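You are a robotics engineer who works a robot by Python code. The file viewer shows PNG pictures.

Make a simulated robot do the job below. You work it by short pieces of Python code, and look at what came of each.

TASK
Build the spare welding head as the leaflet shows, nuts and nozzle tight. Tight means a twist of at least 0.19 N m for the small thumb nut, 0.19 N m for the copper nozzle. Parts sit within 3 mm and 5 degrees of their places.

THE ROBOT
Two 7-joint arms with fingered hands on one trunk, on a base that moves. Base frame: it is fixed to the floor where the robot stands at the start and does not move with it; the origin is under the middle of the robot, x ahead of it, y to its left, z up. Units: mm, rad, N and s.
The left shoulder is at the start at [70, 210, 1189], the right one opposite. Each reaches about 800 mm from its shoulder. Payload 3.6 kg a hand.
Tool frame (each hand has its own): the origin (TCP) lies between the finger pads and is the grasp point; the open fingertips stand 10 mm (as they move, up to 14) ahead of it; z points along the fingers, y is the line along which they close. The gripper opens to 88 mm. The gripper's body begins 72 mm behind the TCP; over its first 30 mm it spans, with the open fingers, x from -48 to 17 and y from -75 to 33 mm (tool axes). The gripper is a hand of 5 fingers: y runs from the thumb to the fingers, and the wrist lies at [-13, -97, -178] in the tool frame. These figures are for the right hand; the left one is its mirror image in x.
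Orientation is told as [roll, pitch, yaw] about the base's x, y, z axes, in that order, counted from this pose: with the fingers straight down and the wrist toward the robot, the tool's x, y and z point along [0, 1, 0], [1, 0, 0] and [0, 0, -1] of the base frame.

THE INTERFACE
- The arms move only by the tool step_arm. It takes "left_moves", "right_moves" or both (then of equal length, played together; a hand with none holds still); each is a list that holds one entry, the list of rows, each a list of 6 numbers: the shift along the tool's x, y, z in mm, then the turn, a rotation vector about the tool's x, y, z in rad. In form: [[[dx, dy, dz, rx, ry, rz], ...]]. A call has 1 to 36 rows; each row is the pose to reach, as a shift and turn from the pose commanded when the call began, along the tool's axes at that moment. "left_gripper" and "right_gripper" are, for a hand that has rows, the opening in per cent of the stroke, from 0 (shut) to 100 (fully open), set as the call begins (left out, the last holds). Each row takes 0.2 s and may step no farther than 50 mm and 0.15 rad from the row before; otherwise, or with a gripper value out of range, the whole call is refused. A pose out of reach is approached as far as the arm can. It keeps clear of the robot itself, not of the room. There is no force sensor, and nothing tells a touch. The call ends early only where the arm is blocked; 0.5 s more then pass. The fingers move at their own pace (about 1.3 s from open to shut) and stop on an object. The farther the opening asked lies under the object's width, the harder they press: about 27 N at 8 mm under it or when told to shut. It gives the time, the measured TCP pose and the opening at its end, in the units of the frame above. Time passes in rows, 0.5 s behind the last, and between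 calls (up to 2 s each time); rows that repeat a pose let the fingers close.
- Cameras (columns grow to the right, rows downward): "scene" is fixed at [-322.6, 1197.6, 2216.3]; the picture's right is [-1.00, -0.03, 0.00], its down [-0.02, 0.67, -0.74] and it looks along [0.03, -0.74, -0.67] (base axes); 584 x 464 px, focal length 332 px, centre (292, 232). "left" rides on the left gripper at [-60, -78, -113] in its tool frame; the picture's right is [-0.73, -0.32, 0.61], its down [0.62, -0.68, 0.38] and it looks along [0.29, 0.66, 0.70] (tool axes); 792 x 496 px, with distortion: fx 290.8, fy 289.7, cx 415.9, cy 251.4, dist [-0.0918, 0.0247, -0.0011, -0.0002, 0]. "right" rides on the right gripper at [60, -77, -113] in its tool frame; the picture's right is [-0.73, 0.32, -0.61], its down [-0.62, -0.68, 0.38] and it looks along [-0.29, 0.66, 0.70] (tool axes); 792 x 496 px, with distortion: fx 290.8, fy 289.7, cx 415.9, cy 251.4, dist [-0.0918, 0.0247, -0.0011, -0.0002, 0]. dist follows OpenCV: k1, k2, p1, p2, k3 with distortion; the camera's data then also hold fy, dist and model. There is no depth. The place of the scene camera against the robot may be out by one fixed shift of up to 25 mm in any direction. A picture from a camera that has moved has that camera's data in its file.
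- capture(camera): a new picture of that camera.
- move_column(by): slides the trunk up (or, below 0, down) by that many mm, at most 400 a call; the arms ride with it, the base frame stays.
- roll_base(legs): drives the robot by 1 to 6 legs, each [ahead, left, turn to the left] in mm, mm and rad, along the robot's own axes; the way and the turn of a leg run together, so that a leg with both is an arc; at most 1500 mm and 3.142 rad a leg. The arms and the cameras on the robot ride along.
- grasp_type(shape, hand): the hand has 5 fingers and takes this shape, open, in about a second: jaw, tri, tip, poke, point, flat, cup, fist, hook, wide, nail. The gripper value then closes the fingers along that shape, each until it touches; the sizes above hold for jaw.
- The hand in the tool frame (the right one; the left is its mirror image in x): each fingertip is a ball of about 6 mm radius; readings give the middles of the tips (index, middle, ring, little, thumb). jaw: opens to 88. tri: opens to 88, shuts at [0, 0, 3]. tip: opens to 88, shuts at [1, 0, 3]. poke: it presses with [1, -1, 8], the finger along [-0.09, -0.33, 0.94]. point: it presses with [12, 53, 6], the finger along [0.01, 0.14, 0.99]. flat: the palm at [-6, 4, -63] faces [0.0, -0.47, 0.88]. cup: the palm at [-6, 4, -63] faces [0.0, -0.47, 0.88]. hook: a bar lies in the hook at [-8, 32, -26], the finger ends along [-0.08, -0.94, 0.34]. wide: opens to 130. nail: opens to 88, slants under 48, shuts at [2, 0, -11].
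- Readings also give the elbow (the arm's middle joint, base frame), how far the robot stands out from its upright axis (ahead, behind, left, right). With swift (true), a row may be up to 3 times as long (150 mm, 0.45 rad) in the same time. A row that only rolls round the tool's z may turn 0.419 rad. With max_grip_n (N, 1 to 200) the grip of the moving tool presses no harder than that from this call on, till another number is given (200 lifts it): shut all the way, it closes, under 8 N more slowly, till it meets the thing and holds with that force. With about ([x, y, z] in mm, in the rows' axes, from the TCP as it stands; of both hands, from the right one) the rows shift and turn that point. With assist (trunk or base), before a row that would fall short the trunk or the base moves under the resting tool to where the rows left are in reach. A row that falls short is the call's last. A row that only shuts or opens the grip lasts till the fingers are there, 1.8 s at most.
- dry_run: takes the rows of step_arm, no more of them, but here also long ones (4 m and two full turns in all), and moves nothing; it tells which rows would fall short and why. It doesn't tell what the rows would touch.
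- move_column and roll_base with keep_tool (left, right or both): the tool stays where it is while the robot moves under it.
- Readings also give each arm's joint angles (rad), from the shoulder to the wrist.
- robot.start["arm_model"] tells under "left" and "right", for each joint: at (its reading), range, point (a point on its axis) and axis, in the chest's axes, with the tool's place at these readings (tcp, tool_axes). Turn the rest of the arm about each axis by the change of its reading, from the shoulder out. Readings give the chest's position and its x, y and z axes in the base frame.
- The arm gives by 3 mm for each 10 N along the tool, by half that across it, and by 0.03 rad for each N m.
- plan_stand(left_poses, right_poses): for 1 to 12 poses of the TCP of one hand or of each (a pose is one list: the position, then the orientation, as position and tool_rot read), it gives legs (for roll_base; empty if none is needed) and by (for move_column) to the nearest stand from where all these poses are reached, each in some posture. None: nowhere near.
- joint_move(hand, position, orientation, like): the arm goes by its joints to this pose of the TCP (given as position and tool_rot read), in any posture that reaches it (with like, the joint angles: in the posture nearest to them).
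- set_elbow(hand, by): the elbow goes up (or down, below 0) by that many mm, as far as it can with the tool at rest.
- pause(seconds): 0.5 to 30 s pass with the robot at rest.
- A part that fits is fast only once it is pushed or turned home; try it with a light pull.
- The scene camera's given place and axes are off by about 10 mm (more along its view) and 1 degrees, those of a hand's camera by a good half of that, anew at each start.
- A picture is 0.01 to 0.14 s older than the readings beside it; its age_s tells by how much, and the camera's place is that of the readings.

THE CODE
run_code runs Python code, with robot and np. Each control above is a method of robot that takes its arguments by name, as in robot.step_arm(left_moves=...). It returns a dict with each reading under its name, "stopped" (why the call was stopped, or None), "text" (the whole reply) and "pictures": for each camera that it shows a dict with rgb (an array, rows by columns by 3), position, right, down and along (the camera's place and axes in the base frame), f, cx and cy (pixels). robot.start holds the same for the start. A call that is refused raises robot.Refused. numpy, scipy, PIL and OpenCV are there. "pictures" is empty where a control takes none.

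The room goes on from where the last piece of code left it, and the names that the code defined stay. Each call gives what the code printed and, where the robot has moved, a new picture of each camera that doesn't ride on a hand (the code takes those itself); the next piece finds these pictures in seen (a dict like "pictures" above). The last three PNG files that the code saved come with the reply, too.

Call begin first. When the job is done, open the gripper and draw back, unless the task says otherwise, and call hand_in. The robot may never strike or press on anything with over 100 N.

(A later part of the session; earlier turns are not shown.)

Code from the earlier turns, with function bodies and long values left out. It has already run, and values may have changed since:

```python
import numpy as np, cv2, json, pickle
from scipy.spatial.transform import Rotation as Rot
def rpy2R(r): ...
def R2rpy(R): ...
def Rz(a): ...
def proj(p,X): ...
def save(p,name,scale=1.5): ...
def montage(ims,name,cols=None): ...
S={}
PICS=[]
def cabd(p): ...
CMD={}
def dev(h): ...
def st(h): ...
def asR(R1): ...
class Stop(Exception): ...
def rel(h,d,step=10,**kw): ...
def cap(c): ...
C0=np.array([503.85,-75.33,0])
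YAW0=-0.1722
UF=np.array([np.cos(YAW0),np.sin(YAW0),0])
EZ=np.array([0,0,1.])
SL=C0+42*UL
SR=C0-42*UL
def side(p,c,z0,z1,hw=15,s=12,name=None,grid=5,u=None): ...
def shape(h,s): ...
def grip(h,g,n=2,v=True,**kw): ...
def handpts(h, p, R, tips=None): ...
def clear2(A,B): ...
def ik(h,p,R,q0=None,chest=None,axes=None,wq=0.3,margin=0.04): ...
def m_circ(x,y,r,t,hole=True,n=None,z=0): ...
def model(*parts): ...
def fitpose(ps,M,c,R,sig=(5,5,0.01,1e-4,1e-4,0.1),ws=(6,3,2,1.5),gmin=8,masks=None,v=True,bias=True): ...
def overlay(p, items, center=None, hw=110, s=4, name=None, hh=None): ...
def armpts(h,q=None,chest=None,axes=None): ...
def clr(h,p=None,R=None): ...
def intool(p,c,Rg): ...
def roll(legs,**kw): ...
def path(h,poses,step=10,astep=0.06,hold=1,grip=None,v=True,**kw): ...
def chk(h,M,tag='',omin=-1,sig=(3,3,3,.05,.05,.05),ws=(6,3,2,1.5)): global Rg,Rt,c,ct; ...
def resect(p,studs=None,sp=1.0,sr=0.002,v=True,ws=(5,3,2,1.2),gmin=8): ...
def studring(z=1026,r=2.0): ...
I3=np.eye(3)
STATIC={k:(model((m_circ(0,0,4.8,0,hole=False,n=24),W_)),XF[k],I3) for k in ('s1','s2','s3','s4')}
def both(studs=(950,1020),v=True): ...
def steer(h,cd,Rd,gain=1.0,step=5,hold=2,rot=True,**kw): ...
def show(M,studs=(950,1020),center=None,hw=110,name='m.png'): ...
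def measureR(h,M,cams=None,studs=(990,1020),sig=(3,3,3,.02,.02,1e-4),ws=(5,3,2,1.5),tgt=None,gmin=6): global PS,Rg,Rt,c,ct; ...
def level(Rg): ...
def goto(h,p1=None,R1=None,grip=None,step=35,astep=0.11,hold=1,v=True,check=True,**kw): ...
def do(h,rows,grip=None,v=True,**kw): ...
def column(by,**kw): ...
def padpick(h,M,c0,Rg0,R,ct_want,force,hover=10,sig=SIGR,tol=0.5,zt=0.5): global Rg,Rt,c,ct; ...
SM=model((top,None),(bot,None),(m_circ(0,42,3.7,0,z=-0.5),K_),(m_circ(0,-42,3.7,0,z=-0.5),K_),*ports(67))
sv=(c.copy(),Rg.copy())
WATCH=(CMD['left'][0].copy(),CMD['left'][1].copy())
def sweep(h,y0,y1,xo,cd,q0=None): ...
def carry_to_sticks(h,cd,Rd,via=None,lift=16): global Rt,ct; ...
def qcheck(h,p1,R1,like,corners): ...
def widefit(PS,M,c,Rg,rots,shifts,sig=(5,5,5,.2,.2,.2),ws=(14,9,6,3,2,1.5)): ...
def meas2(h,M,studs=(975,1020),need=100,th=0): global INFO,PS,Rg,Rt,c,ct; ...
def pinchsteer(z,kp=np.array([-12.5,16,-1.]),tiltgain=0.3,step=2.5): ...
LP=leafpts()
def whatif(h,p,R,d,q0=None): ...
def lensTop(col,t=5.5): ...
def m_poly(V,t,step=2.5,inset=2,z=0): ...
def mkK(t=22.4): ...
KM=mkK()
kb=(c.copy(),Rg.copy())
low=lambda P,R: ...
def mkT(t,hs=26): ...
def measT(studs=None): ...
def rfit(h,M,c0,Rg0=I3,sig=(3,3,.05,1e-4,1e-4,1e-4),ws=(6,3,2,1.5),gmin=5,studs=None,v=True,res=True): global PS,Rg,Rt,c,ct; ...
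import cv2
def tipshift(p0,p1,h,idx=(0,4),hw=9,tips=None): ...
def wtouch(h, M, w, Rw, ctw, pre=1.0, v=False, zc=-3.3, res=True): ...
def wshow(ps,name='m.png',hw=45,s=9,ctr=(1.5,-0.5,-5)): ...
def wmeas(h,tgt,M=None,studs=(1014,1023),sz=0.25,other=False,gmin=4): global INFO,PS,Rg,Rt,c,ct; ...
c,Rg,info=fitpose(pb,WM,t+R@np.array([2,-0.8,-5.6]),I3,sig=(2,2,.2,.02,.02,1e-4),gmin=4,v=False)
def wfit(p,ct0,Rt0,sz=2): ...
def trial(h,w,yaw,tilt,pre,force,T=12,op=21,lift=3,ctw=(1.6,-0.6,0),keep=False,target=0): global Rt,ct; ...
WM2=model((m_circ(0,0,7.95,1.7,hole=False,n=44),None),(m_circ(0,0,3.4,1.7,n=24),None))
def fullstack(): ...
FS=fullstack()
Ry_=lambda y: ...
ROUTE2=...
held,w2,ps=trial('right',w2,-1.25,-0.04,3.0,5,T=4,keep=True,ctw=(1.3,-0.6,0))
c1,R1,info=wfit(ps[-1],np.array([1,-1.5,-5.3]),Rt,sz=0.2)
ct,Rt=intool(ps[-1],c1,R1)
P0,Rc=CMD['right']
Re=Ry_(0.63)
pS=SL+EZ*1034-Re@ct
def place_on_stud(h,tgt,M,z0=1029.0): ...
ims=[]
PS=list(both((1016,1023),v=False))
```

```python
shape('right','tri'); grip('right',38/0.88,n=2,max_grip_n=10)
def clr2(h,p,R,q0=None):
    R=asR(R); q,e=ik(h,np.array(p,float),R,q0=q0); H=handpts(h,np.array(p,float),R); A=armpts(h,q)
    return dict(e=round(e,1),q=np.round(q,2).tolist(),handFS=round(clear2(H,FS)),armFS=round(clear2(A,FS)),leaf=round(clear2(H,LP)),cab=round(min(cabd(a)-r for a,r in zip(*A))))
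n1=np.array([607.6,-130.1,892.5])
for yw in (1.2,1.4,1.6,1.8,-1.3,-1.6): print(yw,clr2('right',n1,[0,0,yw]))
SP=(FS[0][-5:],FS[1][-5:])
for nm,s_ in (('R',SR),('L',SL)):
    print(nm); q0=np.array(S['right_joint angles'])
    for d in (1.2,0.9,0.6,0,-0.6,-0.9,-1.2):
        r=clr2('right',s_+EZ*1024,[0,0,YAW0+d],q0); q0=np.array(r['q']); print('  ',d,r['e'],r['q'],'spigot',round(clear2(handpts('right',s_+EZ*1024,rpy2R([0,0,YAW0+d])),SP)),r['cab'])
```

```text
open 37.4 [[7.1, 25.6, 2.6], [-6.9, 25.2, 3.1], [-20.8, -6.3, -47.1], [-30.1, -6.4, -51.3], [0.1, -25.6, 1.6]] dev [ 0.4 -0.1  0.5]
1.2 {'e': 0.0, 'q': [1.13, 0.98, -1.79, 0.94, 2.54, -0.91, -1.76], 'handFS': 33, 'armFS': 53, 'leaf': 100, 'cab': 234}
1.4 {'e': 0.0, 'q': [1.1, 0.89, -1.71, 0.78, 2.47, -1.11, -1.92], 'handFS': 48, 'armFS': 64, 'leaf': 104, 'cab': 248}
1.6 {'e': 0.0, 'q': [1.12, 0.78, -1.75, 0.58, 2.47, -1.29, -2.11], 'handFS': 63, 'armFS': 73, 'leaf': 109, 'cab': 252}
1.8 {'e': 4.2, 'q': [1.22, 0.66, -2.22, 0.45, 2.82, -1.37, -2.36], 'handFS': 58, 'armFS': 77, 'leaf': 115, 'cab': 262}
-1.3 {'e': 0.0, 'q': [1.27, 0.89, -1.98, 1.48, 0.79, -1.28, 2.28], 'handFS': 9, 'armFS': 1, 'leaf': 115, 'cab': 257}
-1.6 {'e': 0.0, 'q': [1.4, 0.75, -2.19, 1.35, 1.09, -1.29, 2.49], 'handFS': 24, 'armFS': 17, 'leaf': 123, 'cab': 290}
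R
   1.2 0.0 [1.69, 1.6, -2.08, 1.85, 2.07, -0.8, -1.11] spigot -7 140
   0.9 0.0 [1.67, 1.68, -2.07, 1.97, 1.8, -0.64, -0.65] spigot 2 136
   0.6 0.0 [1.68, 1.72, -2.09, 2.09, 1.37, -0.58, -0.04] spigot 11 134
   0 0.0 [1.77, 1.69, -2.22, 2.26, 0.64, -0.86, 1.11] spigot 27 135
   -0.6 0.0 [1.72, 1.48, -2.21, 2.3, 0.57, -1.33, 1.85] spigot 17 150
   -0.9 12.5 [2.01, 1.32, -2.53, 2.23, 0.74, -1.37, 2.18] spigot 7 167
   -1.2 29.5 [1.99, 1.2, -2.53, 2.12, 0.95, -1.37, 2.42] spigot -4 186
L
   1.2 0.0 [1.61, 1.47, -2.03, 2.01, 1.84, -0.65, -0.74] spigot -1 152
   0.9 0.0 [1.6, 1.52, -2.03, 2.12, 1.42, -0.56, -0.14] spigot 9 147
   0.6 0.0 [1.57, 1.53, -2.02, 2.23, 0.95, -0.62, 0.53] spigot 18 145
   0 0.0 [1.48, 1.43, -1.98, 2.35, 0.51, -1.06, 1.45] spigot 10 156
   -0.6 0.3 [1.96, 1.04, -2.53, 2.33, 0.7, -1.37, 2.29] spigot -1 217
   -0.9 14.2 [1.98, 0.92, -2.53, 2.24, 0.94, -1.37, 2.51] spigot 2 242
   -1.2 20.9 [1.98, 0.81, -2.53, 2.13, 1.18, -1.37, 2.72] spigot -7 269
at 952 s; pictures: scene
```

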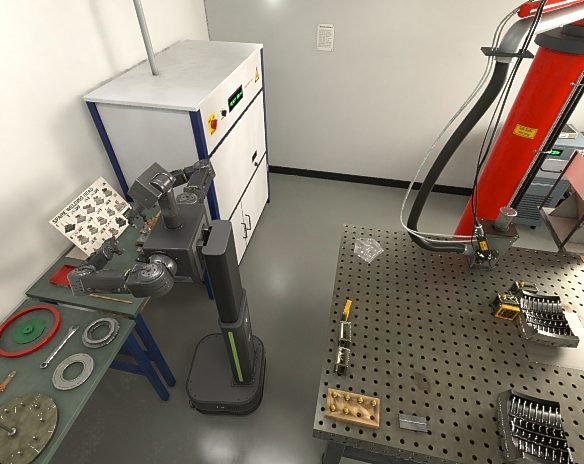

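```python
goto('right',[590,-140,1080],[0,0,1.2]); print(clr('right'))
Rn=rpy2R([0,0,1.35])
goto('right',n1+EZ*60,Rn,step=25,hold=2); print(clr('right'),clear2(handpts('right',*CMD['right']),FS))
STATIC.pop('nut1',None)
p1=resect(cap('right'),None); pl=resect(cap('left'),(1016,1023))
goto('right',n1+EZ*22,Rn,step=20,hold=2,v=False); p2=resect(cap('right'),None)
montage([overlay(q,[],center=n1-EZ*5,hw=hw,s=450/hw) for q,hw in ((p1,45),(p2,55),(pl,25))],'m.png')
montage([side(q,n1,872,905,hw=18,s=15,grid=2) for q in (p2,pl)],'s.png')
```

```text
t=954 r p=[589.2, -139.3, 1078.7] r=[-0.004, -0.004, 1.202] dev=[-0.8, 0.7, -1.3] [2, -5, 2] open=37.9 q=[1.67, 1.31, -1.91, 1.42, 2.28, -1.1, -1.34] cab=242
{'arm_stud': 168, 'hand_stud': 99, 'leaf': 203, 'other': 101, 'cab': 172}
t=956 r p=[608.4, -131.0, 949.3] r=[-0.005, -0.003, 1.351] dev=[0.8, -0.9, -3.2] [2, -6, 1] open=37.9 q=[1.37, 1.06, -1.95, 1.08, 2.51, -1.03, -1.76] cab=289
{'arm_stud': 91, 'hand_stud': 72, 'leaf': 129, 'other': 101, 'cab': 219} 67.6123354743604
 resect right [ 0.52  0.34 -0.12] [-3.64  6.33 -5.45] {'n': 365, 'inl': 171, 'med': 0.56, 'bias': 0.59}
 resect left [-0.6  -0.17 -0.91] [-2.8   3.52 -7.01] {'n': 707, 'inl': 406, 'med': 0.41, 'bias': 0.53}
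 resect right [ 1.78 -0.65  1.05] [-2.72 -4.58 -6.23] {'n': 219, 'inl': 156, 'med': 0.2, 'bias': 0.38}
at 957 s; pictures: scene, s.png
```

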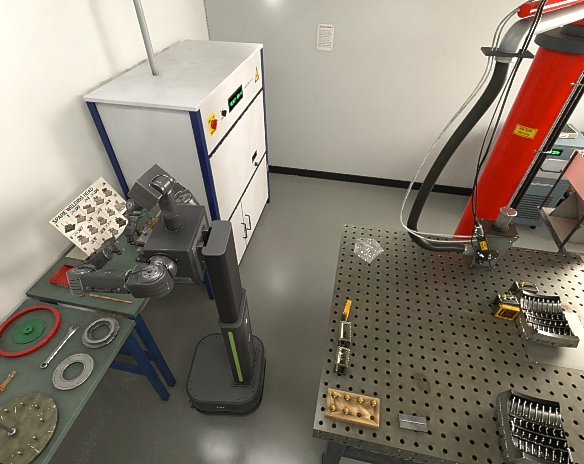

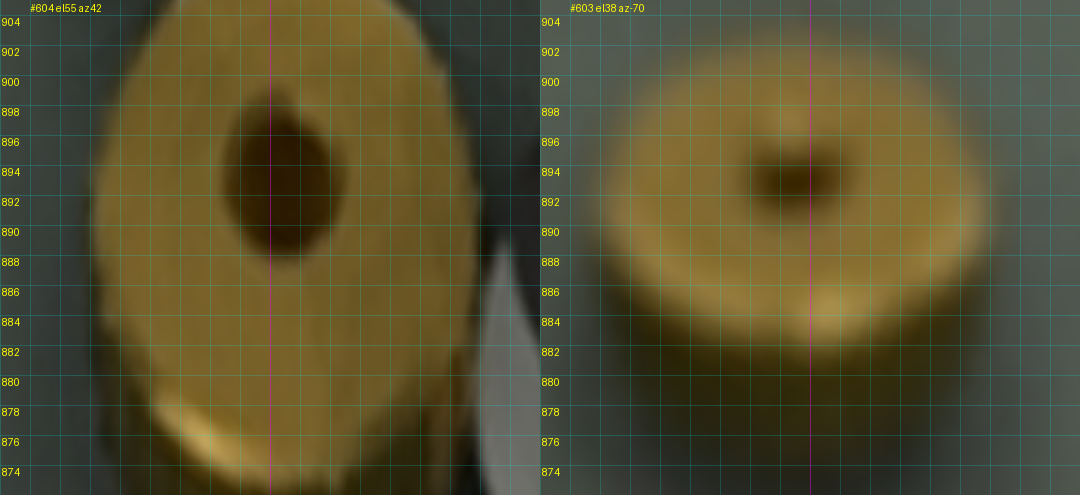

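```python
def mkN(r=12.6,rh=3.7): return model((m_circ(0,0,r,0,hole=False,n=56,z=-0.4),[-1,-0.75,0.1]),(m_circ(0,0,rh,0,n=24,z=-0.5),[-1,-0.8,0]))
for r_ in (12.3,12.6,12.9):
    r=fitpose([p1,p2,pl],mkN(r_),n1,I3,sig=(3,3,3,1e-4,1e-4,1e-4),gmin=5,v=False); print(r_,r[0],r[2])
NM=mkN(12.6); n1,_,info=fitpose([p1,p2,pl],NM,n1,I3,sig=(3,3,3,1e-4,1e-4,1e-4),gmin=5,v=False)
montage([overlay(q,[(NM,n1,I3)],center=n1-EZ*4,hw=hw,s=300//hw) for q,hw in ((p1,37),(p2,50),(pl,25))],'n.png')
```

```text
12.3 [ 608.7  -129.76  892.97] {'n': 227, 'inl': 149, 'med': 0.32, 'bias': 0.39}
12.6 [ 608.7  -130.28  892.45] {'n': 231, 'inl': 129, 'med': 0.36, 'bias': 0.16}
12.9 [ 608.73 -130.07  892.43] {'n': 228, 'inl': 124, 'med': 0.44, 'bias': -0.13}
at 957 s; pictures: n.png
```

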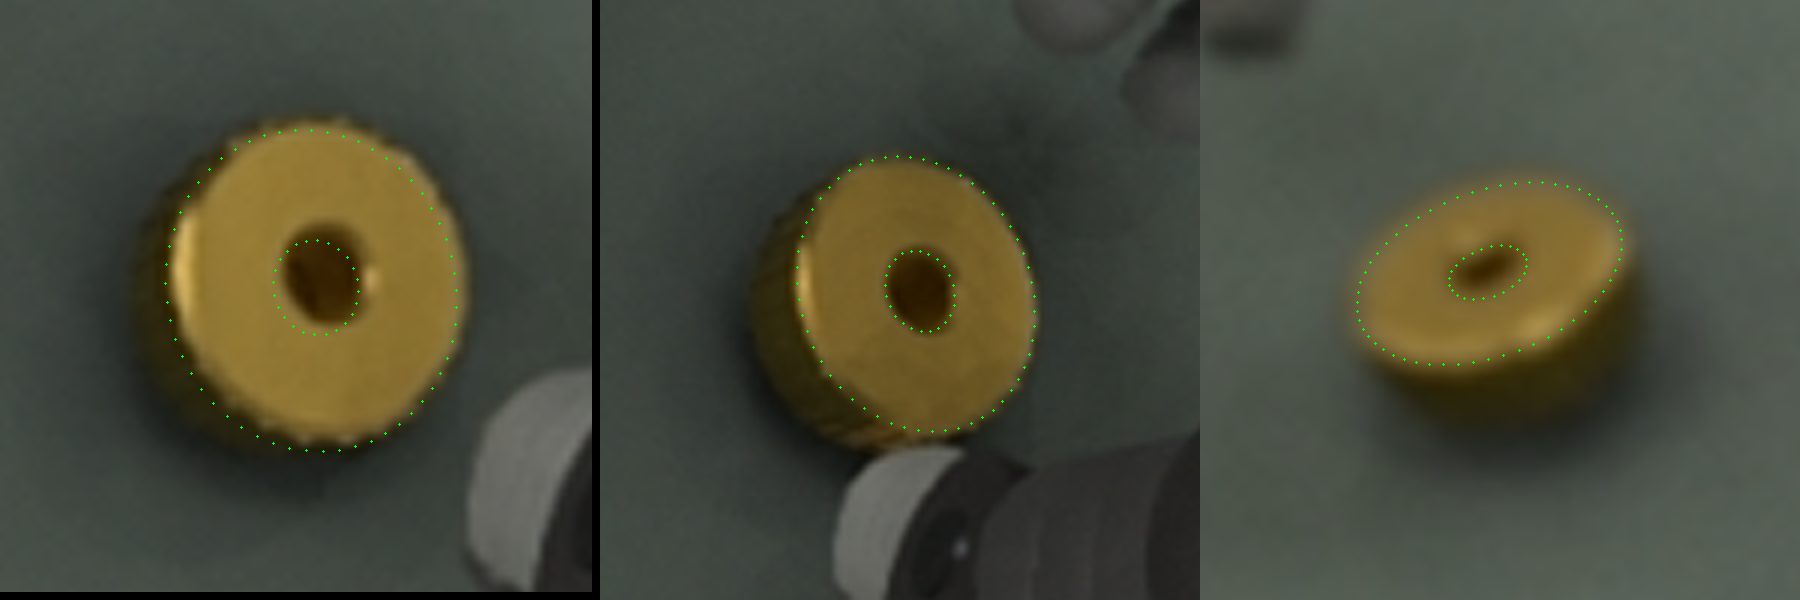

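```python
NM=mkN(12.5,3.6)
p=padpick('right',NM,n1,I3,Rn,[0,0.3,-0.5],10,sig=(3,3,0.5,1e-4,1e-4,1e-4))
rel('right',[0,0,8],step=4,hold=1,v=False); chk('right',NM,'lift',sig=(3,3,1,.03,.03,1e-4))
rel('right',[0,0,40],step=10,hold=1,v=False); chk('right',NM,'lift',sig=(3,3,1,.03,.03,1e-4))
pl=cap('left')
montage([overlay(PICS[-2],[(NM,c,Rg)],center=c,hw=60,s=7),overlay(pl,[(NM,c,Rg)],center=c,hw=42,s=10)],'m.png')
```

```text
settle [1.22 0.2  7.55] [ 0.01 -0.    1.35] {'n': 76, 'inl': 64, 'med': 0.18, 'bias': 0.11}
 settle [0.79 0.91 8.02] [0.01 0.   1.35] {'n': 76, 'inl': 66, 'med': 0.15, 'bias': 0.12}
 settle [-0.05  0.66  8.61] [0.01 0.   1.35] {'n': 75, 'inl': 68, 'med': 0.16, 'bias': 0.15}
 settle [-0.52  0.22  0.29] [0.01 0.   1.35] {'n': 78, 'inl': 70, 'med': 0.12, 'bias': 0.36}
 settle [-0.36  0.53  0.18] [0.01 0.   1.35] {'n': 77, 'inl': 68, 'med': 0.12, 'bias': 0.33}
open 17.3 [[6.8, 15.5, 2.9], [-7.8, 12.9, 2.7], [-20.7, -5.8, -51.2], [-29.2, -7.3, -55.0], [-0.1, -16.3, 2.3]] dev [ 1.1  0.6 -1. ]
lift t=963.1 open=17.2 [0.91 1.5  0.15] [0.022, -0.01, 1.352] {'n': 67, 'inl': 58, 'med': 0.11, 'bias': 0.41} 
lift t=964.4 open=17.7 [0.8  1.77 0.51] [0.024, -0.022, 1.352] {'n': 61, 'inl': 52, 'med': 0.16, 'bias': 0.37}
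at 964 s; pictures: scene, m.png
```

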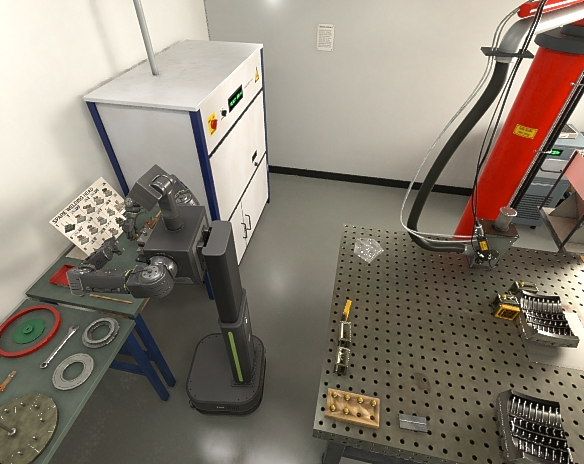

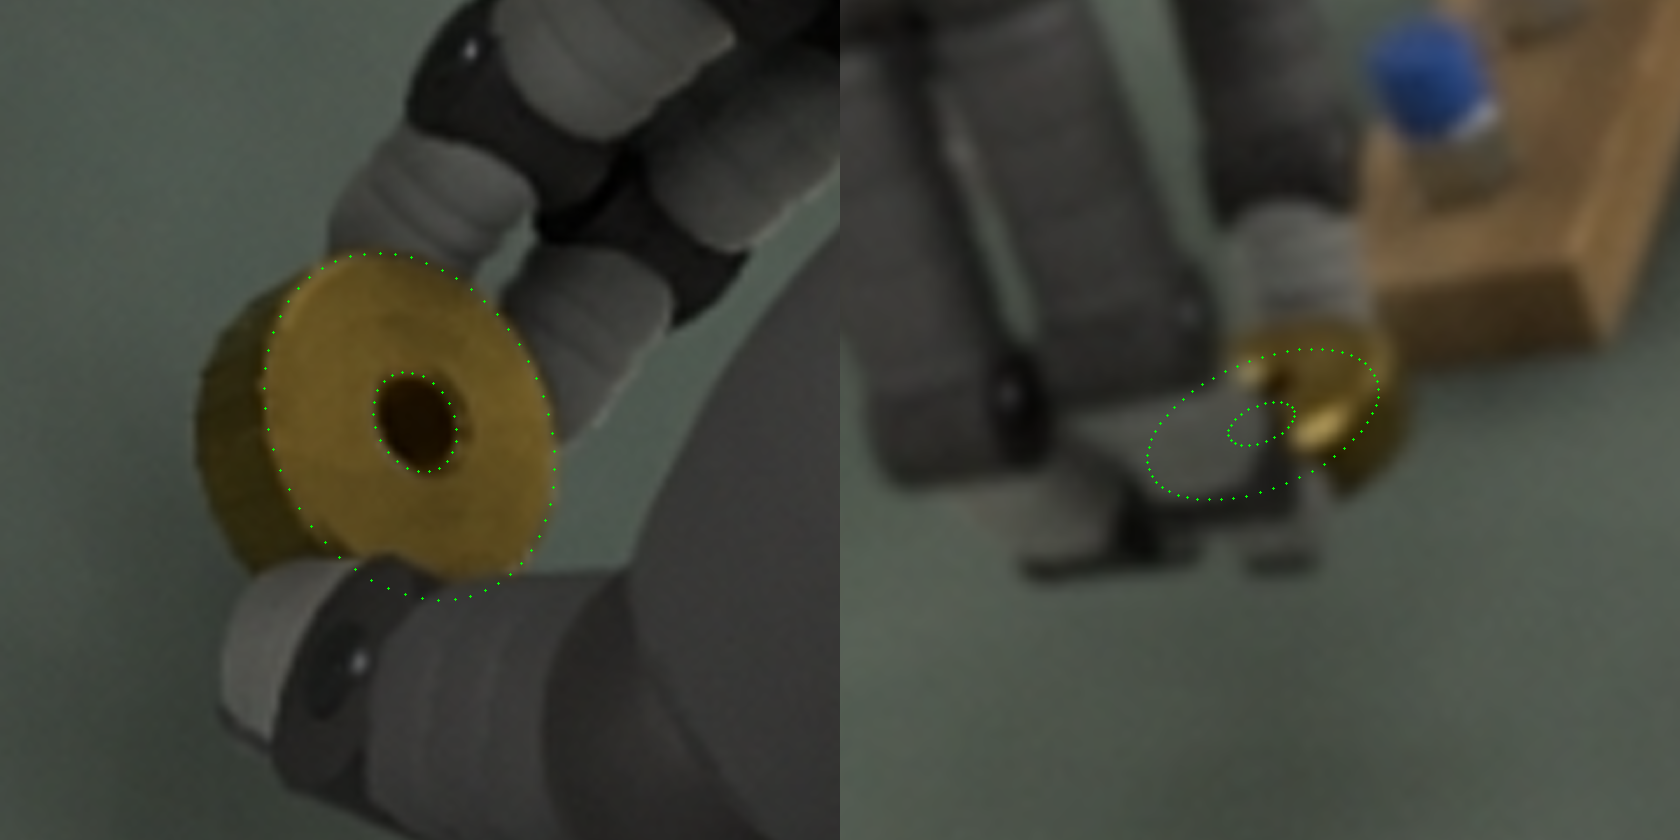

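```python
def yawrange(h,p,d,q0):
    lo=hi=None; out=[]
    for sgn in (1,-1):
        q=q0.copy(); last=None
        for a in np.arange(0.3,2.6,0.1)*1 if sgn>0 else np.arange(0.3,-2.6,-0.1):
            q,e=ik(h,np.array(p)-d,rpy2R([0,0,YAW0+a]),q0=q,margin=0.08)
            if e>0.5: break
            last=a
        out.append(None if last is None else round(last,1))
    return out
qq=np.array([1.6,1.5,-2.0,2.2,0.9,-0.7,0.6])
for d in ([0,0,0],[0,0,90],[-50,0,0],[-50,0,90],[0,70,0],[0,70,60],[-50,60,30]):
    d=np.array(d,float); print(d,yawrange('right',SL+EZ*1026,d,qq),yawrange('right',SR+EZ*1026,d,qq),round(ik('left',WATCH[0]+EZ*10-d,WATCH[1])[1],1))
print(S['chest position'],S['robot x, y, heading'])
```

```text
[0. 0. 0.] [np.float64(2.5), np.float64(-0.4)] [np.float64(2.3), np.float64(-0.6)] 0.0
[ 0.  0. 90.] [np.float64(2.5), np.float64(-0.6)] [np.float64(2.5), np.float64(-0.9)] 0.0
[-50.   0.   0.] [np.float64(2.5), np.float64(-0.7)] [np.float64(2.2), np.float64(-0.8)] 0.0
[-50.   0.  90.] [np.float64(2.5), np.float64(-1.3)] [np.float64(2.5), np.float64(-1.4)] 0.0
[ 0. 70.  0.] [np.float64(2.3), np.float64(-0.6)] [np.float64(1.9), np.float64(-2.5)] 0.0
[ 0. 70. 60.] [np.float64(2.5), np.float64(-0.8)] [np.float64(2.2), np.float64(-1.1)] 0.0
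[-50.  60.  30.] [np.float64(2.3), np.float64(-0.9)] [np.float64(2.0), np.float64(-1.1)] 7.8
[106.8, 265.5, 1315.8] [105.6, 269.7, -0.002]
at 964 s; pictures: none, as the robot has not moved
```

```python
goto('right',[600,-120,1075],step=25,v=False)
goto('right',[540,-45,1080],[0,0,YAW0+0.8],v=False); print(clr('right'))
roll([[-45,0,0]],keep_tool='both'); column(72,keep_tool='both'); print(st('right'),st('left'))
chk('right',NM,'',sig=(3,3,1,.03,.03,1e-4))
Rs=rpy2R([0,0,YAW0+0.8])
goto('right',SL+EZ*1048-Rs@ct,Rs,step=15,hold=2,v=False)
measureR('right',NM,studs=(1015,1023),tgt=SL,gmin=5)
montage([overlay(q,[(NM,c,Rg),studring(),STATIC['tp'],STATIC['kb'],STATIC['sv']],center=c-EZ*20,hw=110,s=4) for q in PS],'m.png')
```

```text
{'arm_stud': 135, 'hand_stud': 48, 'leaf': 259, 'other': 50, 'cab': 146}
base [57.9, 266.9, 0.002] None
left cmd-meas [-1.51  0.56  1.24] [ 0.29 -3.06  4.78] rms 0.4833131238245355
right cmd-meas [-1.91  1.23  0.15] [ 1.25 -3.66 -1.51] rms 0.43731764492799785
chest [61.2, 266.6, 1395.0] None
left cmd-meas [0.99 1.56 0.14] [ 0.69 -1.77  5.36] rms 0.48331312382452046
right cmd-meas [-1.6   0.91 -0.18] [-0.13 -0.5  -1.61] rms 0.3518453981747175
t=972 r p=[541.8, -47.1, 1079.1] r=[0.002, -0.005, 0.635] dev=[1.6, -0.9, 0.2] [0, 1, 2] open=16.1 q=[1.33, 1.34, -1.73, 1.87, 1.47, -0.56, -0.12] cab=234 t=972 l p=[600.3, 27.4, 1019.2] r=[-0.288, -0.436, -1.038] dev=[-1.0, -1.6, -0.1] [-1, 2, -5] open=37.0 q=[0.95, -0.2, -1.32, 0.63, 2.01, -0.45, -0.98]
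 t=971.7 open=16.1 [1.84 0.86 0.2 ] [-0.009, -0.042, 1.352] {'n': 57, 'inl': 45, 'med': 0.16, 'bias': 0.35} 
t=972.8 o=16.1 err [  -1.03   -0.84 1051.12] up [-0.007, 0.027] ct [ 2.08  0.33 -0.61] tool-cmd [-0.46 -0.71  2.3 ] {'n': 110, 'inl': 72, 'med': 0.28, 'bias': 0.28}
at 973 s; pictures: scene, m.png
```

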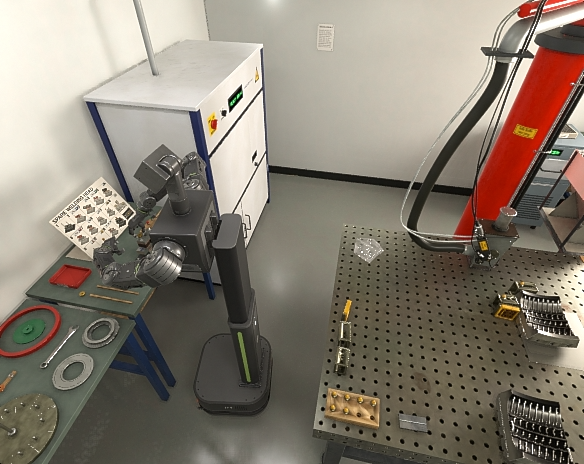

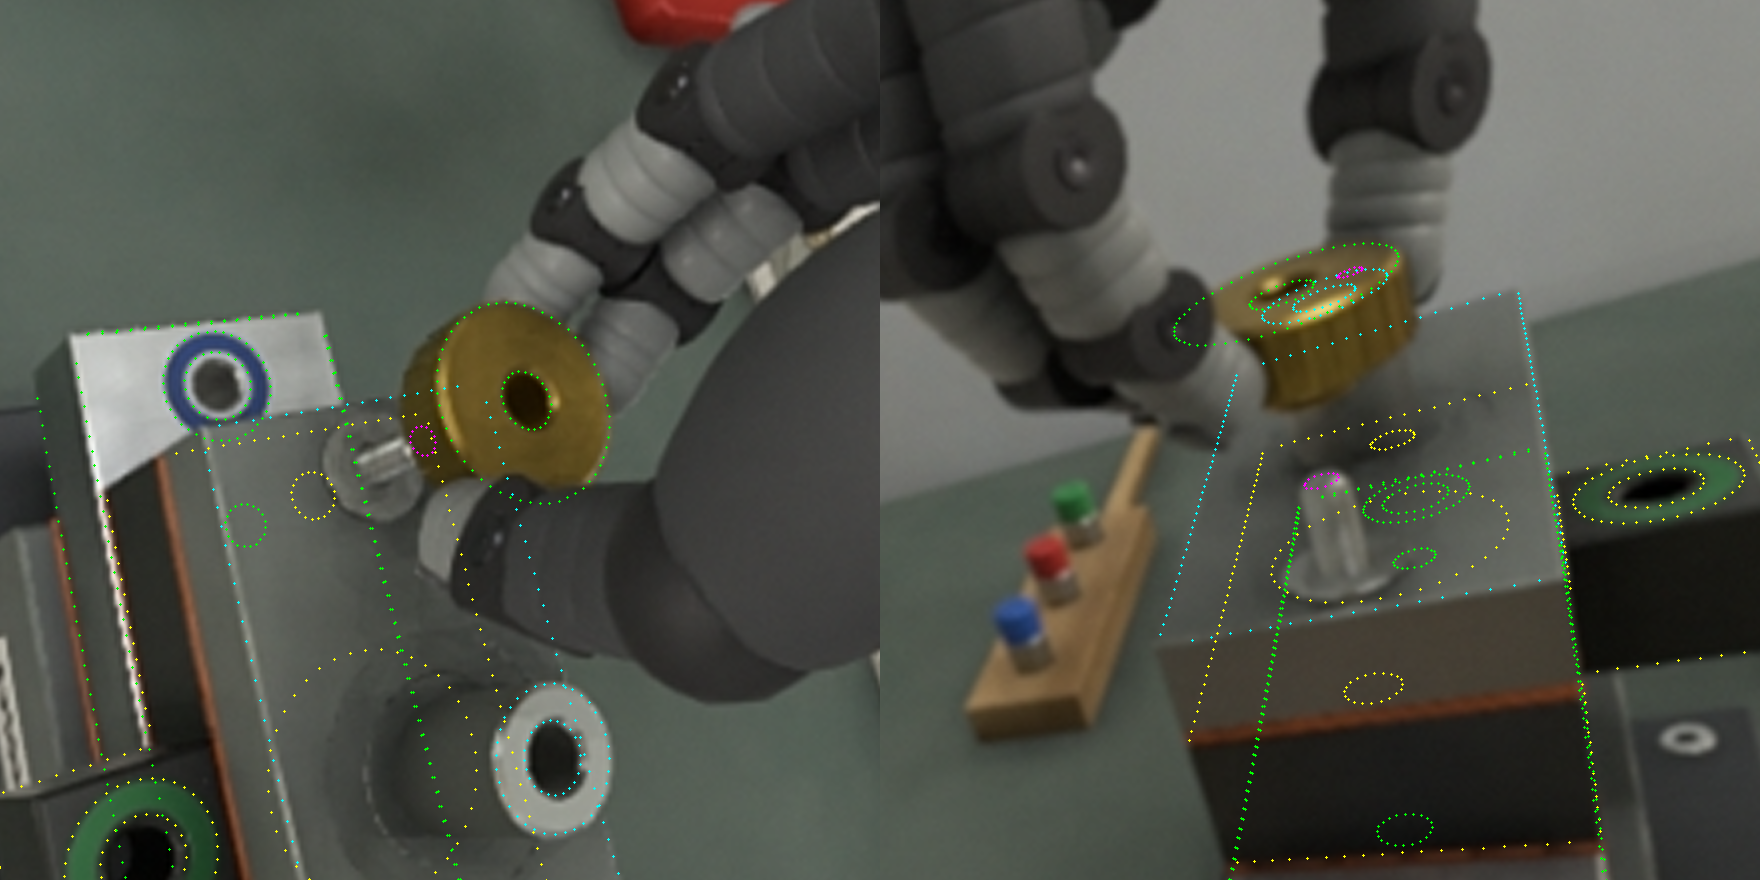

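```python
def sub(M,mask): return {k:v[mask] for k,v in M.items()}
STATIC['sv']=(sub(SM,np.abs(SM['P'][:,1])>56),sv[0],sv[1])
STATIC['kb']=(sub(KM,KM['P'][:,0]<-26),*kb); STATIC.pop('gring',None)
def measN(tgt,studs=(1015,1023),cams=None): measureR('right',NM,studs=studs,tgt=tgt,gmin=5,cams=cams,sig=(2,2,2,.02,.02,1e-4))
measN(SL)
for k in range(4):
    g=1 if k==0 else 0.7
    steer('right',np.r_[c[:2]+g*(SL[:2]-c[:2]),1041],level(Rg) if k<2 else Rg,step=4); measN(SL,(1015,1022))
    if np.linalg.norm((c-SL)[:2])<0.6 and np.abs(Rg[:2,2]).max()<0.02: break
show(NM,hw=70,center=c-EZ*10)
```

```text
t=972.8 o=16.1 err [  -0.91   -0.83 1051.03] up [-0.006, 0.027] ct [ 2.03  0.41 -0.5 ] tool-cmd [-0.42 -0.71  2.32] {'n': 110, 'inl': 72, 'med': 0.24, 'bias': 0.28}
t=973.9 o=16.1 err [  -0.68    0.63 1040.24] up [0.007, 0.018] ct [ 2.17  0.22 -0.78] tool-cmd [-0.87 -0.14  1.26] {'n': 110, 'inl': 75, 'med': 0.27, 'bias': 0.23}
t=975.0 o=16.1 err [  -0.11   -0.85 1041.11] up [0.002, -0.007] ct [ 1.87  0.21 -0.88] tool-cmd [-0.95 -0.95  1.26] {'n': 110, 'inl': 70, 'med': 0.27, 'bias': 0.24}
t=975.7 o=16.1 err [  -0.56    0.13 1040.89] up [0.002, -0.018] ct [ 1.75  0.35 -0.68] tool-cmd [-1.66 -0.55  1.36] {'n': 110, 'inl': 74, 'med': 0.27, 'bias': 0.29}
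at 976 s; pictures: scene, m.png
```

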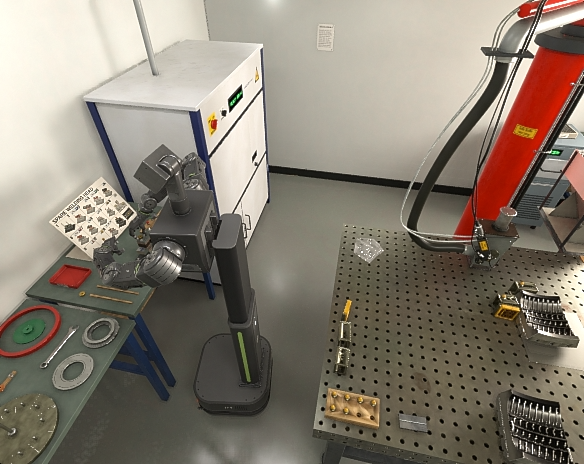

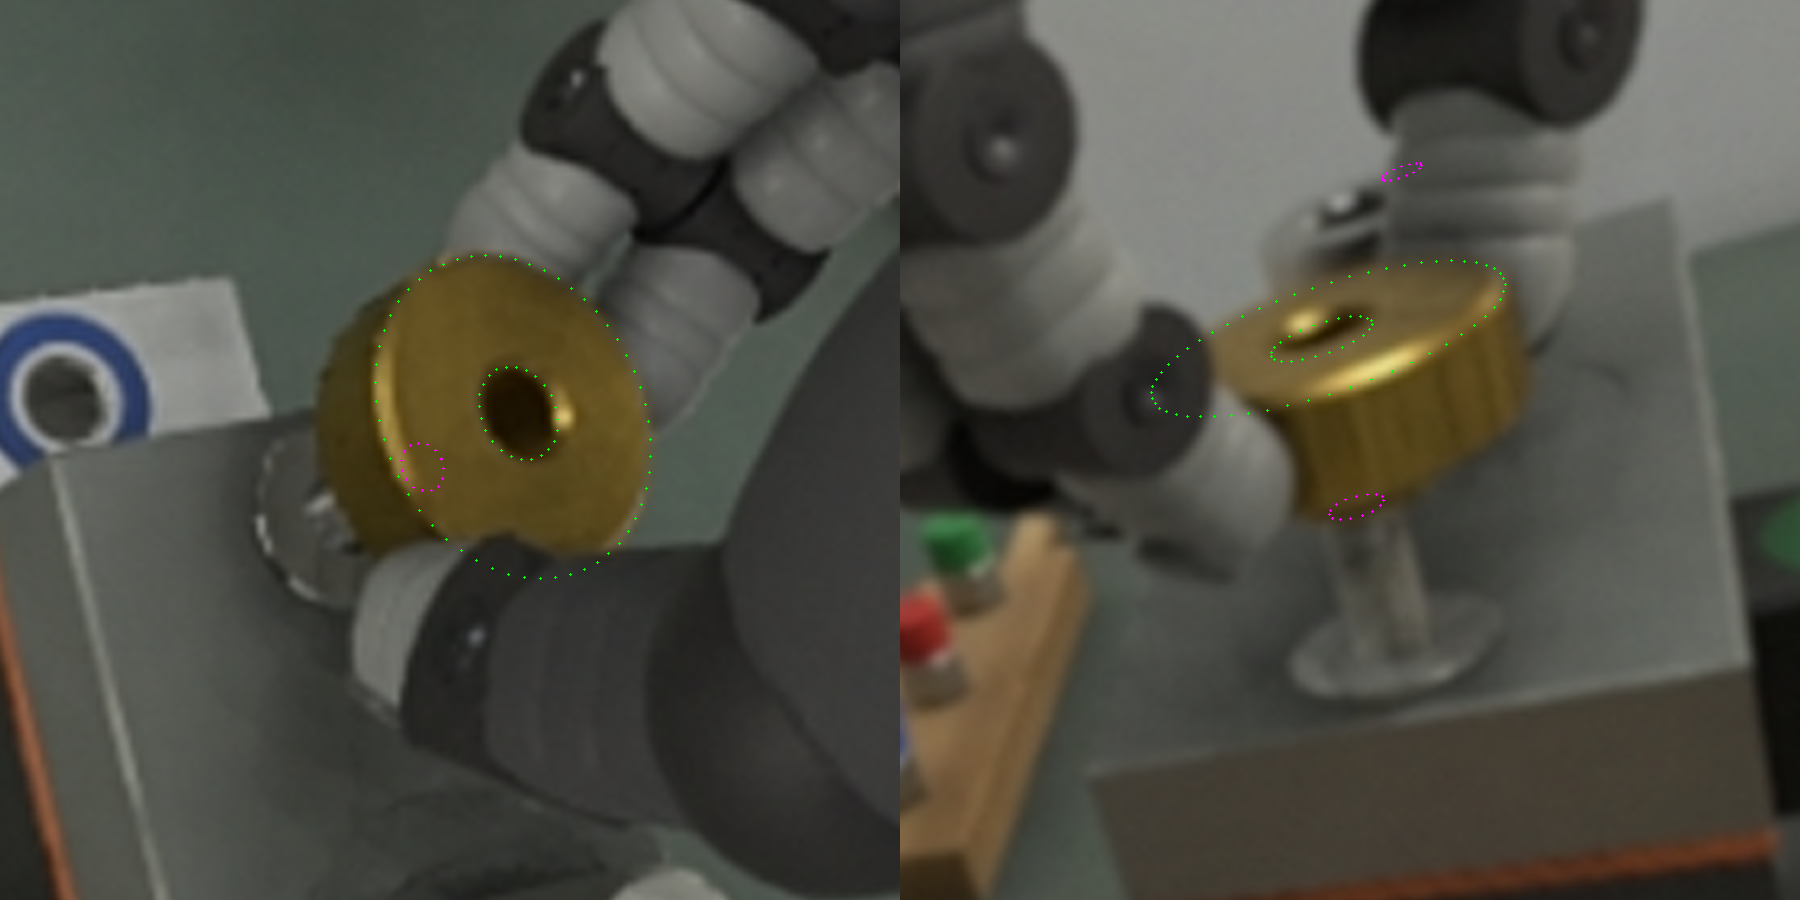

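```python
for k in range(7):
    z0=c[2]; e=(c-SL)[:2]
    rel('right',np.r_[-0.5*e if k<2 else [0,0],-2],step=1.5,hold=2,v=False); measN(SL,None)
    if z0-c[2]<0.8: break
show(NM,hw=70,center=c-EZ*8)
```

```text
t=976.7 o=16.7 err [  -0.48   -0.31 1038.47] up [-0.002, -0.014] ct [ 1.71  0.34 -0.71] tool-cmd [-1.87 -0.9   0.9 ] {'n': 117, 'inl': 74, 'med': 0.22, 'bias': 0.22}
t=977.6 o=17.0 err [   0.06    0.2  1036.82] up [0.021, 0.007] ct [ 1.75  0.22 -1.01] tool-cmd [-1.46 -0.49  0.96] {'n': 116, 'inl': 73, 'med': 0.27, 'bias': 0.33}
t=978.5 o=17.0 err [  -0.15    0.56 1034.54] up [0.013, 0.022] ct [ 1.63  0.33 -0.75] tool-cmd [-1.83 -0.11  0.94] {'n': 114, 'inl': 83, 'med': 0.25, 'bias': 0.44}
t=979.4 o=15.1 err [   0.27   -0.2  1032.24] up [0.006, -0.003] ct [ 1.25  0.11 -0.57] tool-cmd [-1.45 -0.44  0.84] {'n': 110, 'inl': 67, 'med': 0.3, 'bias': 0.13}
t=980.8 o=15.9 err [  -0.09   -0.36 1030.18] up [0.002, 0.012] ct [ 1.51 -0.4  -1.19] tool-cmd [-1.24 -0.49  0.17] {'n': 112, 'inl': 81, 'med': 0.19, 'bias': 0.35}
t=981.7 o=16.2 err [   0.02   -0.27 1030.05] up [0.003, 0.011] ct [ 1.52 -0.02 -1.5 ] tool-cmd [-1.43 -0.61  1.72] {'n': 116, 'inl': 84, 'med': 0.22, 'bias': 0.32}
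at 982 s; pictures: scene, m.png
```

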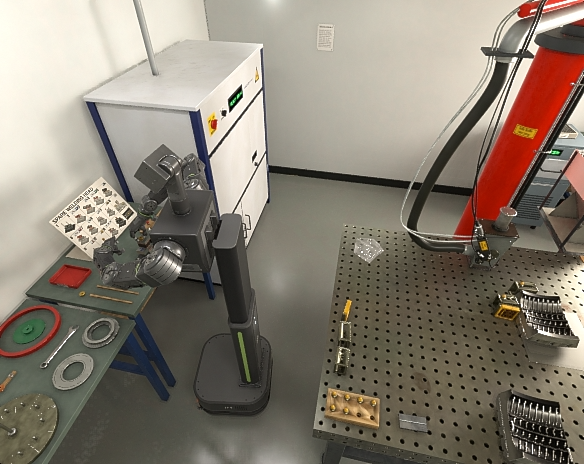

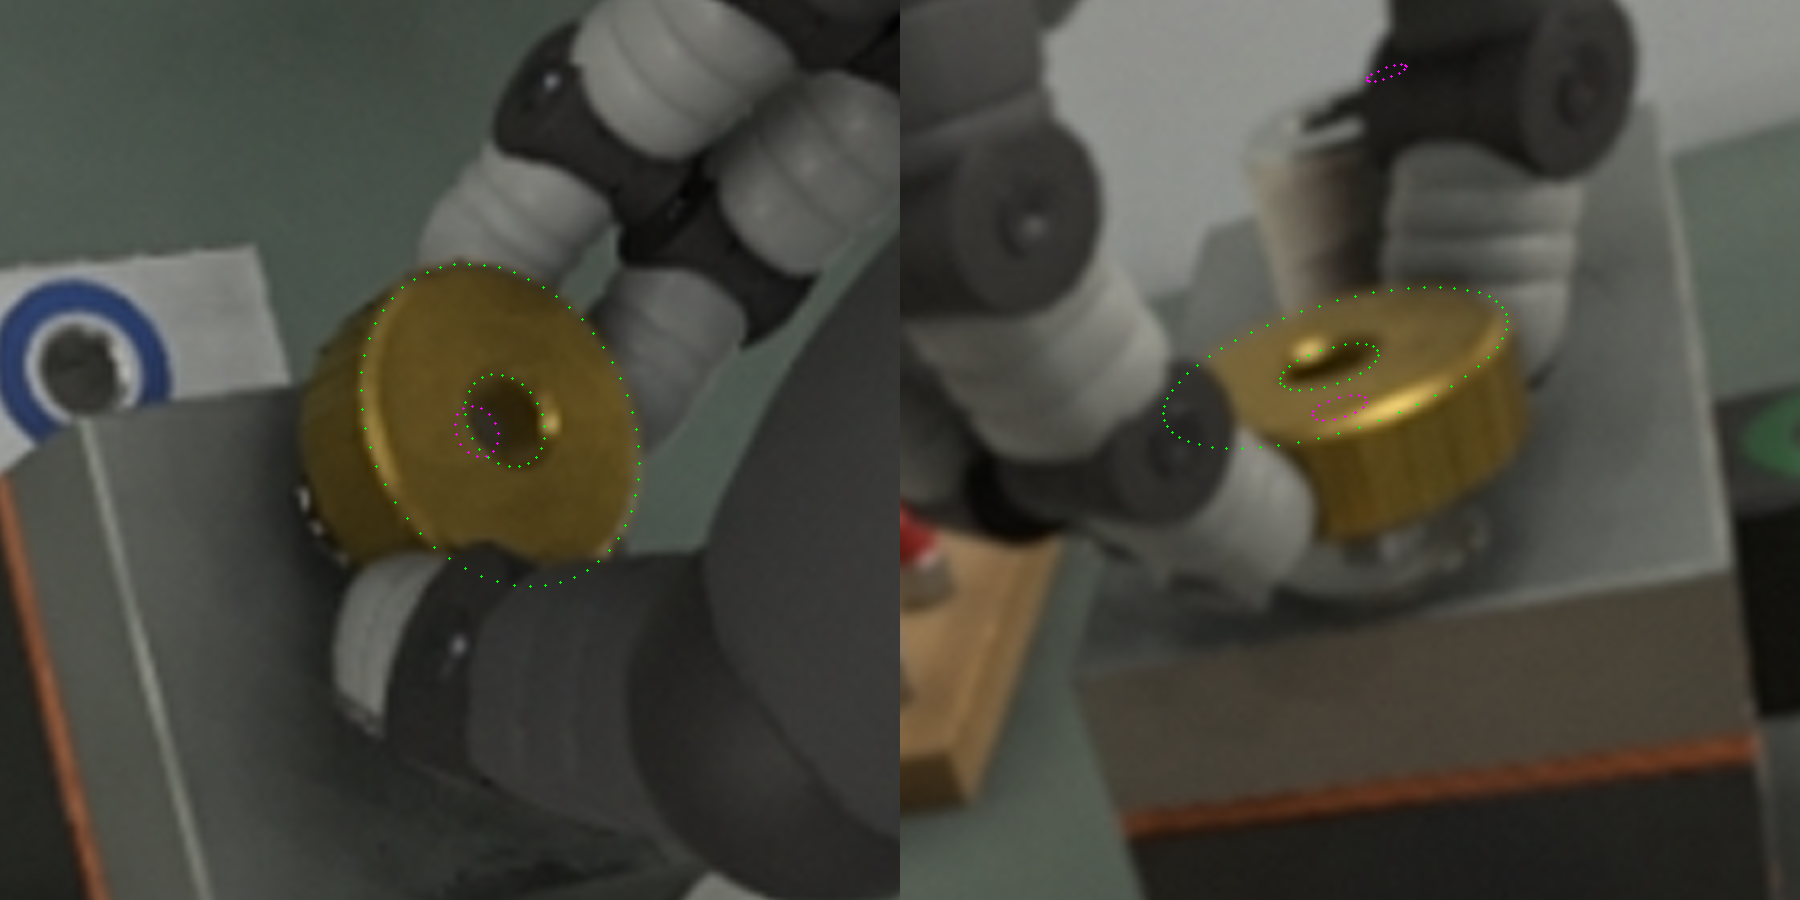

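```python
def twist(h,dth,dz=0,ctp=None,astep=0.14,hold=1,grip=None,shift=(0,0),**kw):
    # turn about the upright through the tool point ctp; dth>0 is anticlockwise seen from above
    P0,Rc=CMD[h]; ctp=ct if ctp is None else np.array(ctp,float); A=P0+Rc@ctp; n=max(1,int(np.ceil(abs(dth)/astep)))
    poses=[]
    for k in range(1,n+1):
        R=Rz(dth*k/n)@Rc; poses.append((A+np.r_[shift,dz]*k/n-R@ctp,R,50))
    path(h,poses,astep=1,hold=hold,grip=grip,v=False,**kw)
    if np.linalg.norm(dev(h)[0])>6: raise Stop('large deviation '+st(h))
yawof=lambda h:R2rpy(CMD[h][1])[2]
def unwrap(p,c,r,z0,z1,a0,a1,n=400,m=24):
    A=np.linspace(a0,a1,n); Z=np.linspace(z1,z0,m)
    X=np.array([[c[0]+r*np.cos(a),c[1]+r*np.sin(a),z] for z in Z for a in A]); uv=proj(p,X).astype(np.float32).reshape(m,n,2)
    return cv2.remap(p['rgb'],uv[...,0],uv[...,1],cv2.INTER_CUBIC)
for k in range(2):
    twist('right',-0.6,dz=-0.2,hold=2); measN(SL,None); print(round(yawof('right')-YAW0,2),dev('right'))
show(NM,hw=70,center=c-EZ*8)
```

```text
t=983.2 o=17.4 err [  -0.47   -0.11 1030.22] up [0.011, 0.006] ct [ 1.74 -0.89 -2.54] tool-cmd [-0.99 -0.59  1.07] {'n': 121, 'inl': 76, 'med': 0.33, 'bias': 0.2}
0.2 (array([ 0.3 , -1.13,  0.62]), array([ 0.  , -0.01,  0.  ]))
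t=984.7 o=17.3 err [  -0.19    0.06 1030.11] up [0.015, 0.004] ct [ 2.04 -0.53 -2.53] tool-cmd [-1.2  -0.5   1.15] {'n': 113, 'inl': 78, 'med': 0.27, 'bias': 0.25}
-0.4 (array([-1.41, -0.44,  1.92]), array([ 0., -0., -0.]))
at 985 s; pictures: scene, m.png
```

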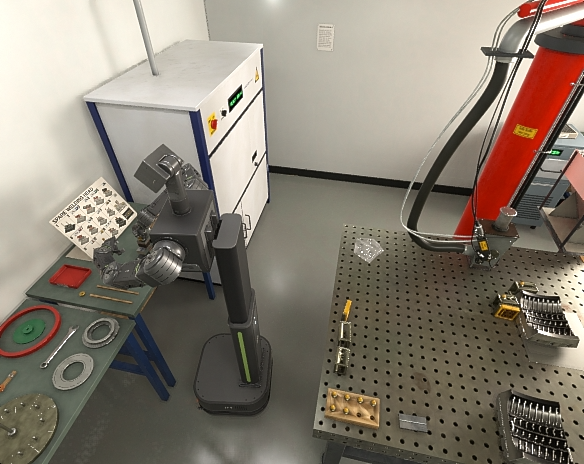

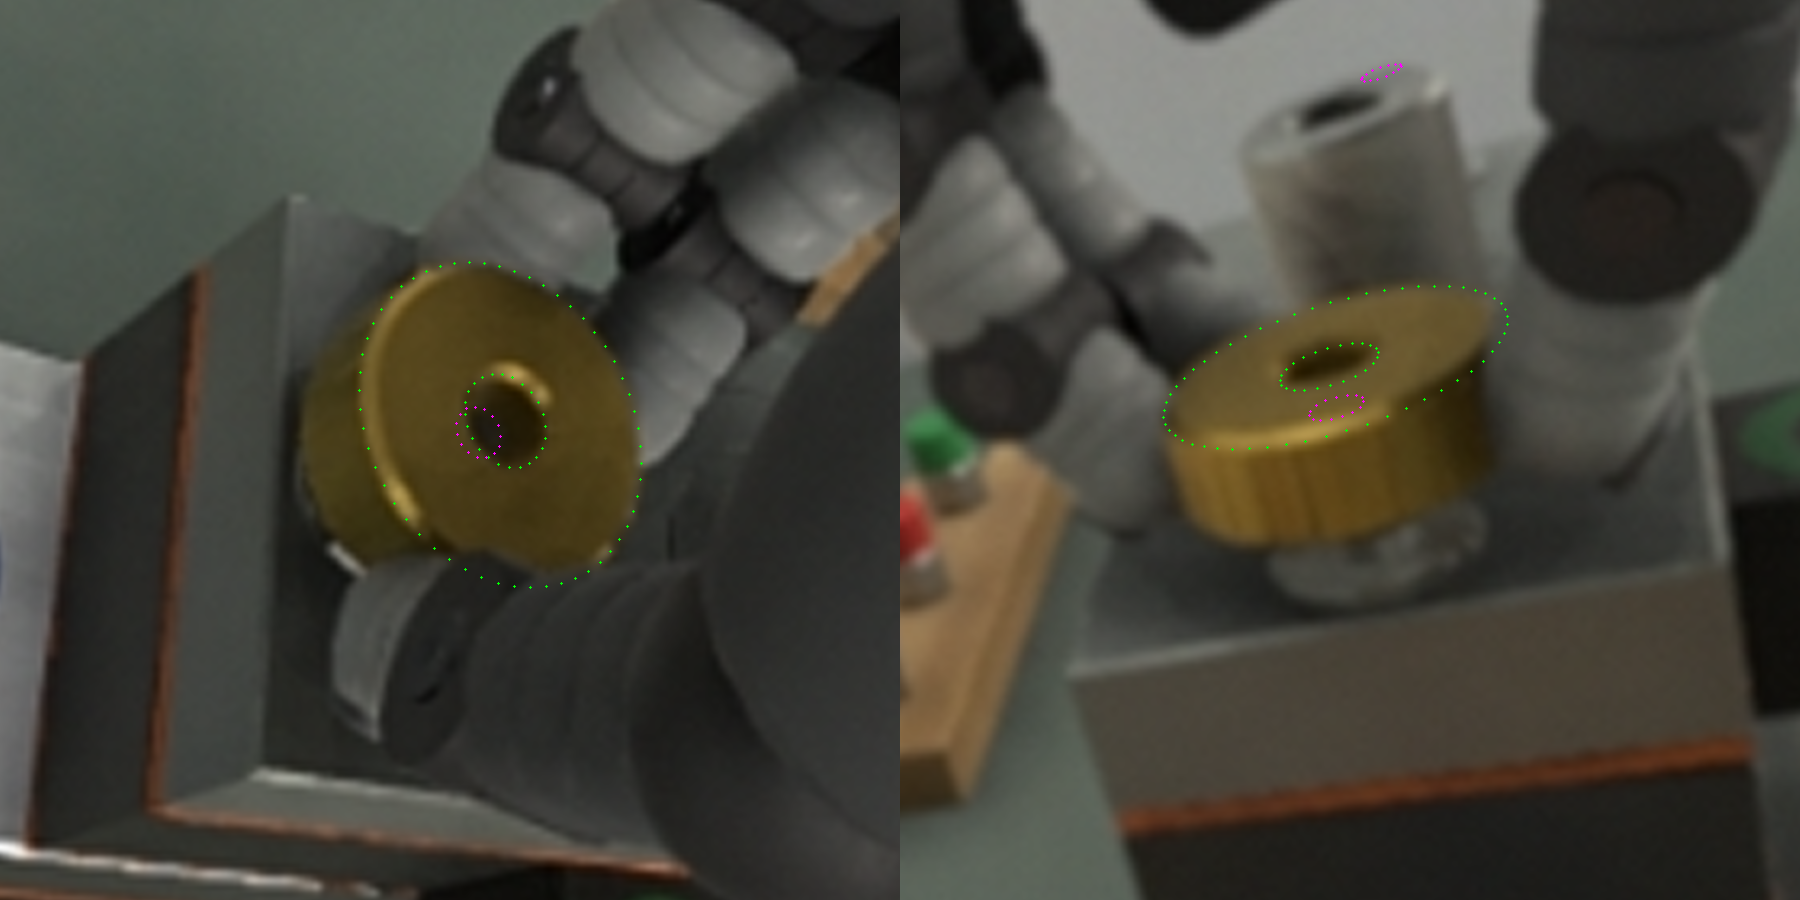

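```python
def axispose(A,d,ctp,base=YAW0): 
    R=rpy2R([0,0,base+d]); return A-R@ctp,R
def swing(h,A,d0,d1,ctp,grip,dz=0,astep=0.14,hold=1,wait=1,base=YAW0,**kw):
    # first row holds still (lasts till the fingers are there), then the turn about the upright through A
    P0,Rc=CMD[h]; n=max(1,int(np.ceil(abs(d1-d0)/astep))); rows=[[0.]*6]*wait
    Pa,Ra=axispose(A,d0,ctp,base); dP=P0-Pa; drv=Rot.from_matrix(Rc@Ra.T).as_rotvec()
    for k in range(1,n+1):
        P,R=axispose(A+EZ*dz*k/n,d0+(d1-d0)*k/n,ctp,base); f=max(0,1-k/3)
        P=P+dP*f; R=Rot.from_rotvec(drv*f).as_matrix()@R
        rows.append(np.r_[Rc.T@(P-P0),Rot.from_matrix(Rc.T@R).as_rotvec()].tolist())
    rows+=[rows[-1]]*hold
    t=robot.dry_run(**{h+'_moves':[rows]})['text']
    if 'every row is in reach' not in t: raise Stop(t)
    r=do(h,rows,grip,False,**kw)
    if r['stopped']: raise Stop(r['stopped'])
    if np.linalg.norm(dev(h)[0])>6: raise Stop('large deviation '+st(h))
LREF=PS[1]
def leftfixed():
    q=cap('left'); p=dict(LREF); p['rgb']=q['rgb']; return p
def nutz(p,c0,M=None):
    c1,R1,info=fitpose(p,M or NM,c0,I3,sig=(.02,.02,2,1e-4,1e-4,1e-4),ws=(3,2,1.5),gmin=5,v=False); return c1[2],info['inl']
cN=np.r_[c[:2],c[2]]; zN=nutz(LREF,cN)[0]; print(zN)
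CTP=np.array([0,0.8,0.]); OFF=np.array([-1.2,-0.55,0.3]); D0,D1=0.85,-0.45; dcur=yawof('right')-YAW0; TURN=1.2; LOG=[]
def cycle(tgt,force=10,op=31,push=0.8,below=1.3,sink=0.2,v=True):
    global dcur,zN,TURN,PL
    A=np.r_[tgt[:2],zN-below]-OFF
    swing('right',A,dcur,D0,CTP,op/0.88,hold=1); dcur=D0
    swing('right',A,D0,D1,CTP,0,dz=-push-sink,hold=1,max_grip_n=force); dcur=D1; TURN+=D0-D1
    PL=leftfixed(); zN,n=nutz(PL,np.r_[cN[:2],zN]); LOG.append((TURN,zN))
    if v: print(f"t={S['t']} turn={TURN:.1f} z={zN:.2f} ({n}) o={S['right_opening']} dev",np.round(dev('right')[0],1),np.round(dev('right')[1]*1e3))
for k in range(4): cycle(SL)
measN(SL,None); show(NM,hw=70,center=c-EZ*8)
```

```text
1030.1254073333193
t=991.3 turn=2.5 z=1030.13 (29) o=16.6 dev [-0.5 -1.5 -0.5] [-4. -8. -6.]
t=998.2 turn=3.8 z=1030.13 (29) o=18.6 dev [ 0.1 -1.6  0.7] [-4. -6. -6.]
t=1005.6 turn=5.1 z=1030.13 (29) o=19.8 dev [ 0.2 -1.9  0.7] [-1. -3. -1.]
t=1012.7 turn=6.4 z=1030.13 (29) o=15.9 dev [ 0.6 -0.8  0.3] [3. 3. 4.]
t=1012.7 o=15.9 err [  -0.39    0.38 1029.87] up [0.02, -0.026] ct [-0.85 -1.14 -1.96] tool-cmd [ 0.48 -0.61  0.38] {'n': 119, 'inl': 79, 'med': 0.25, 'bias': 0.38}
at 1013 s; pictures: scene, m.png
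```

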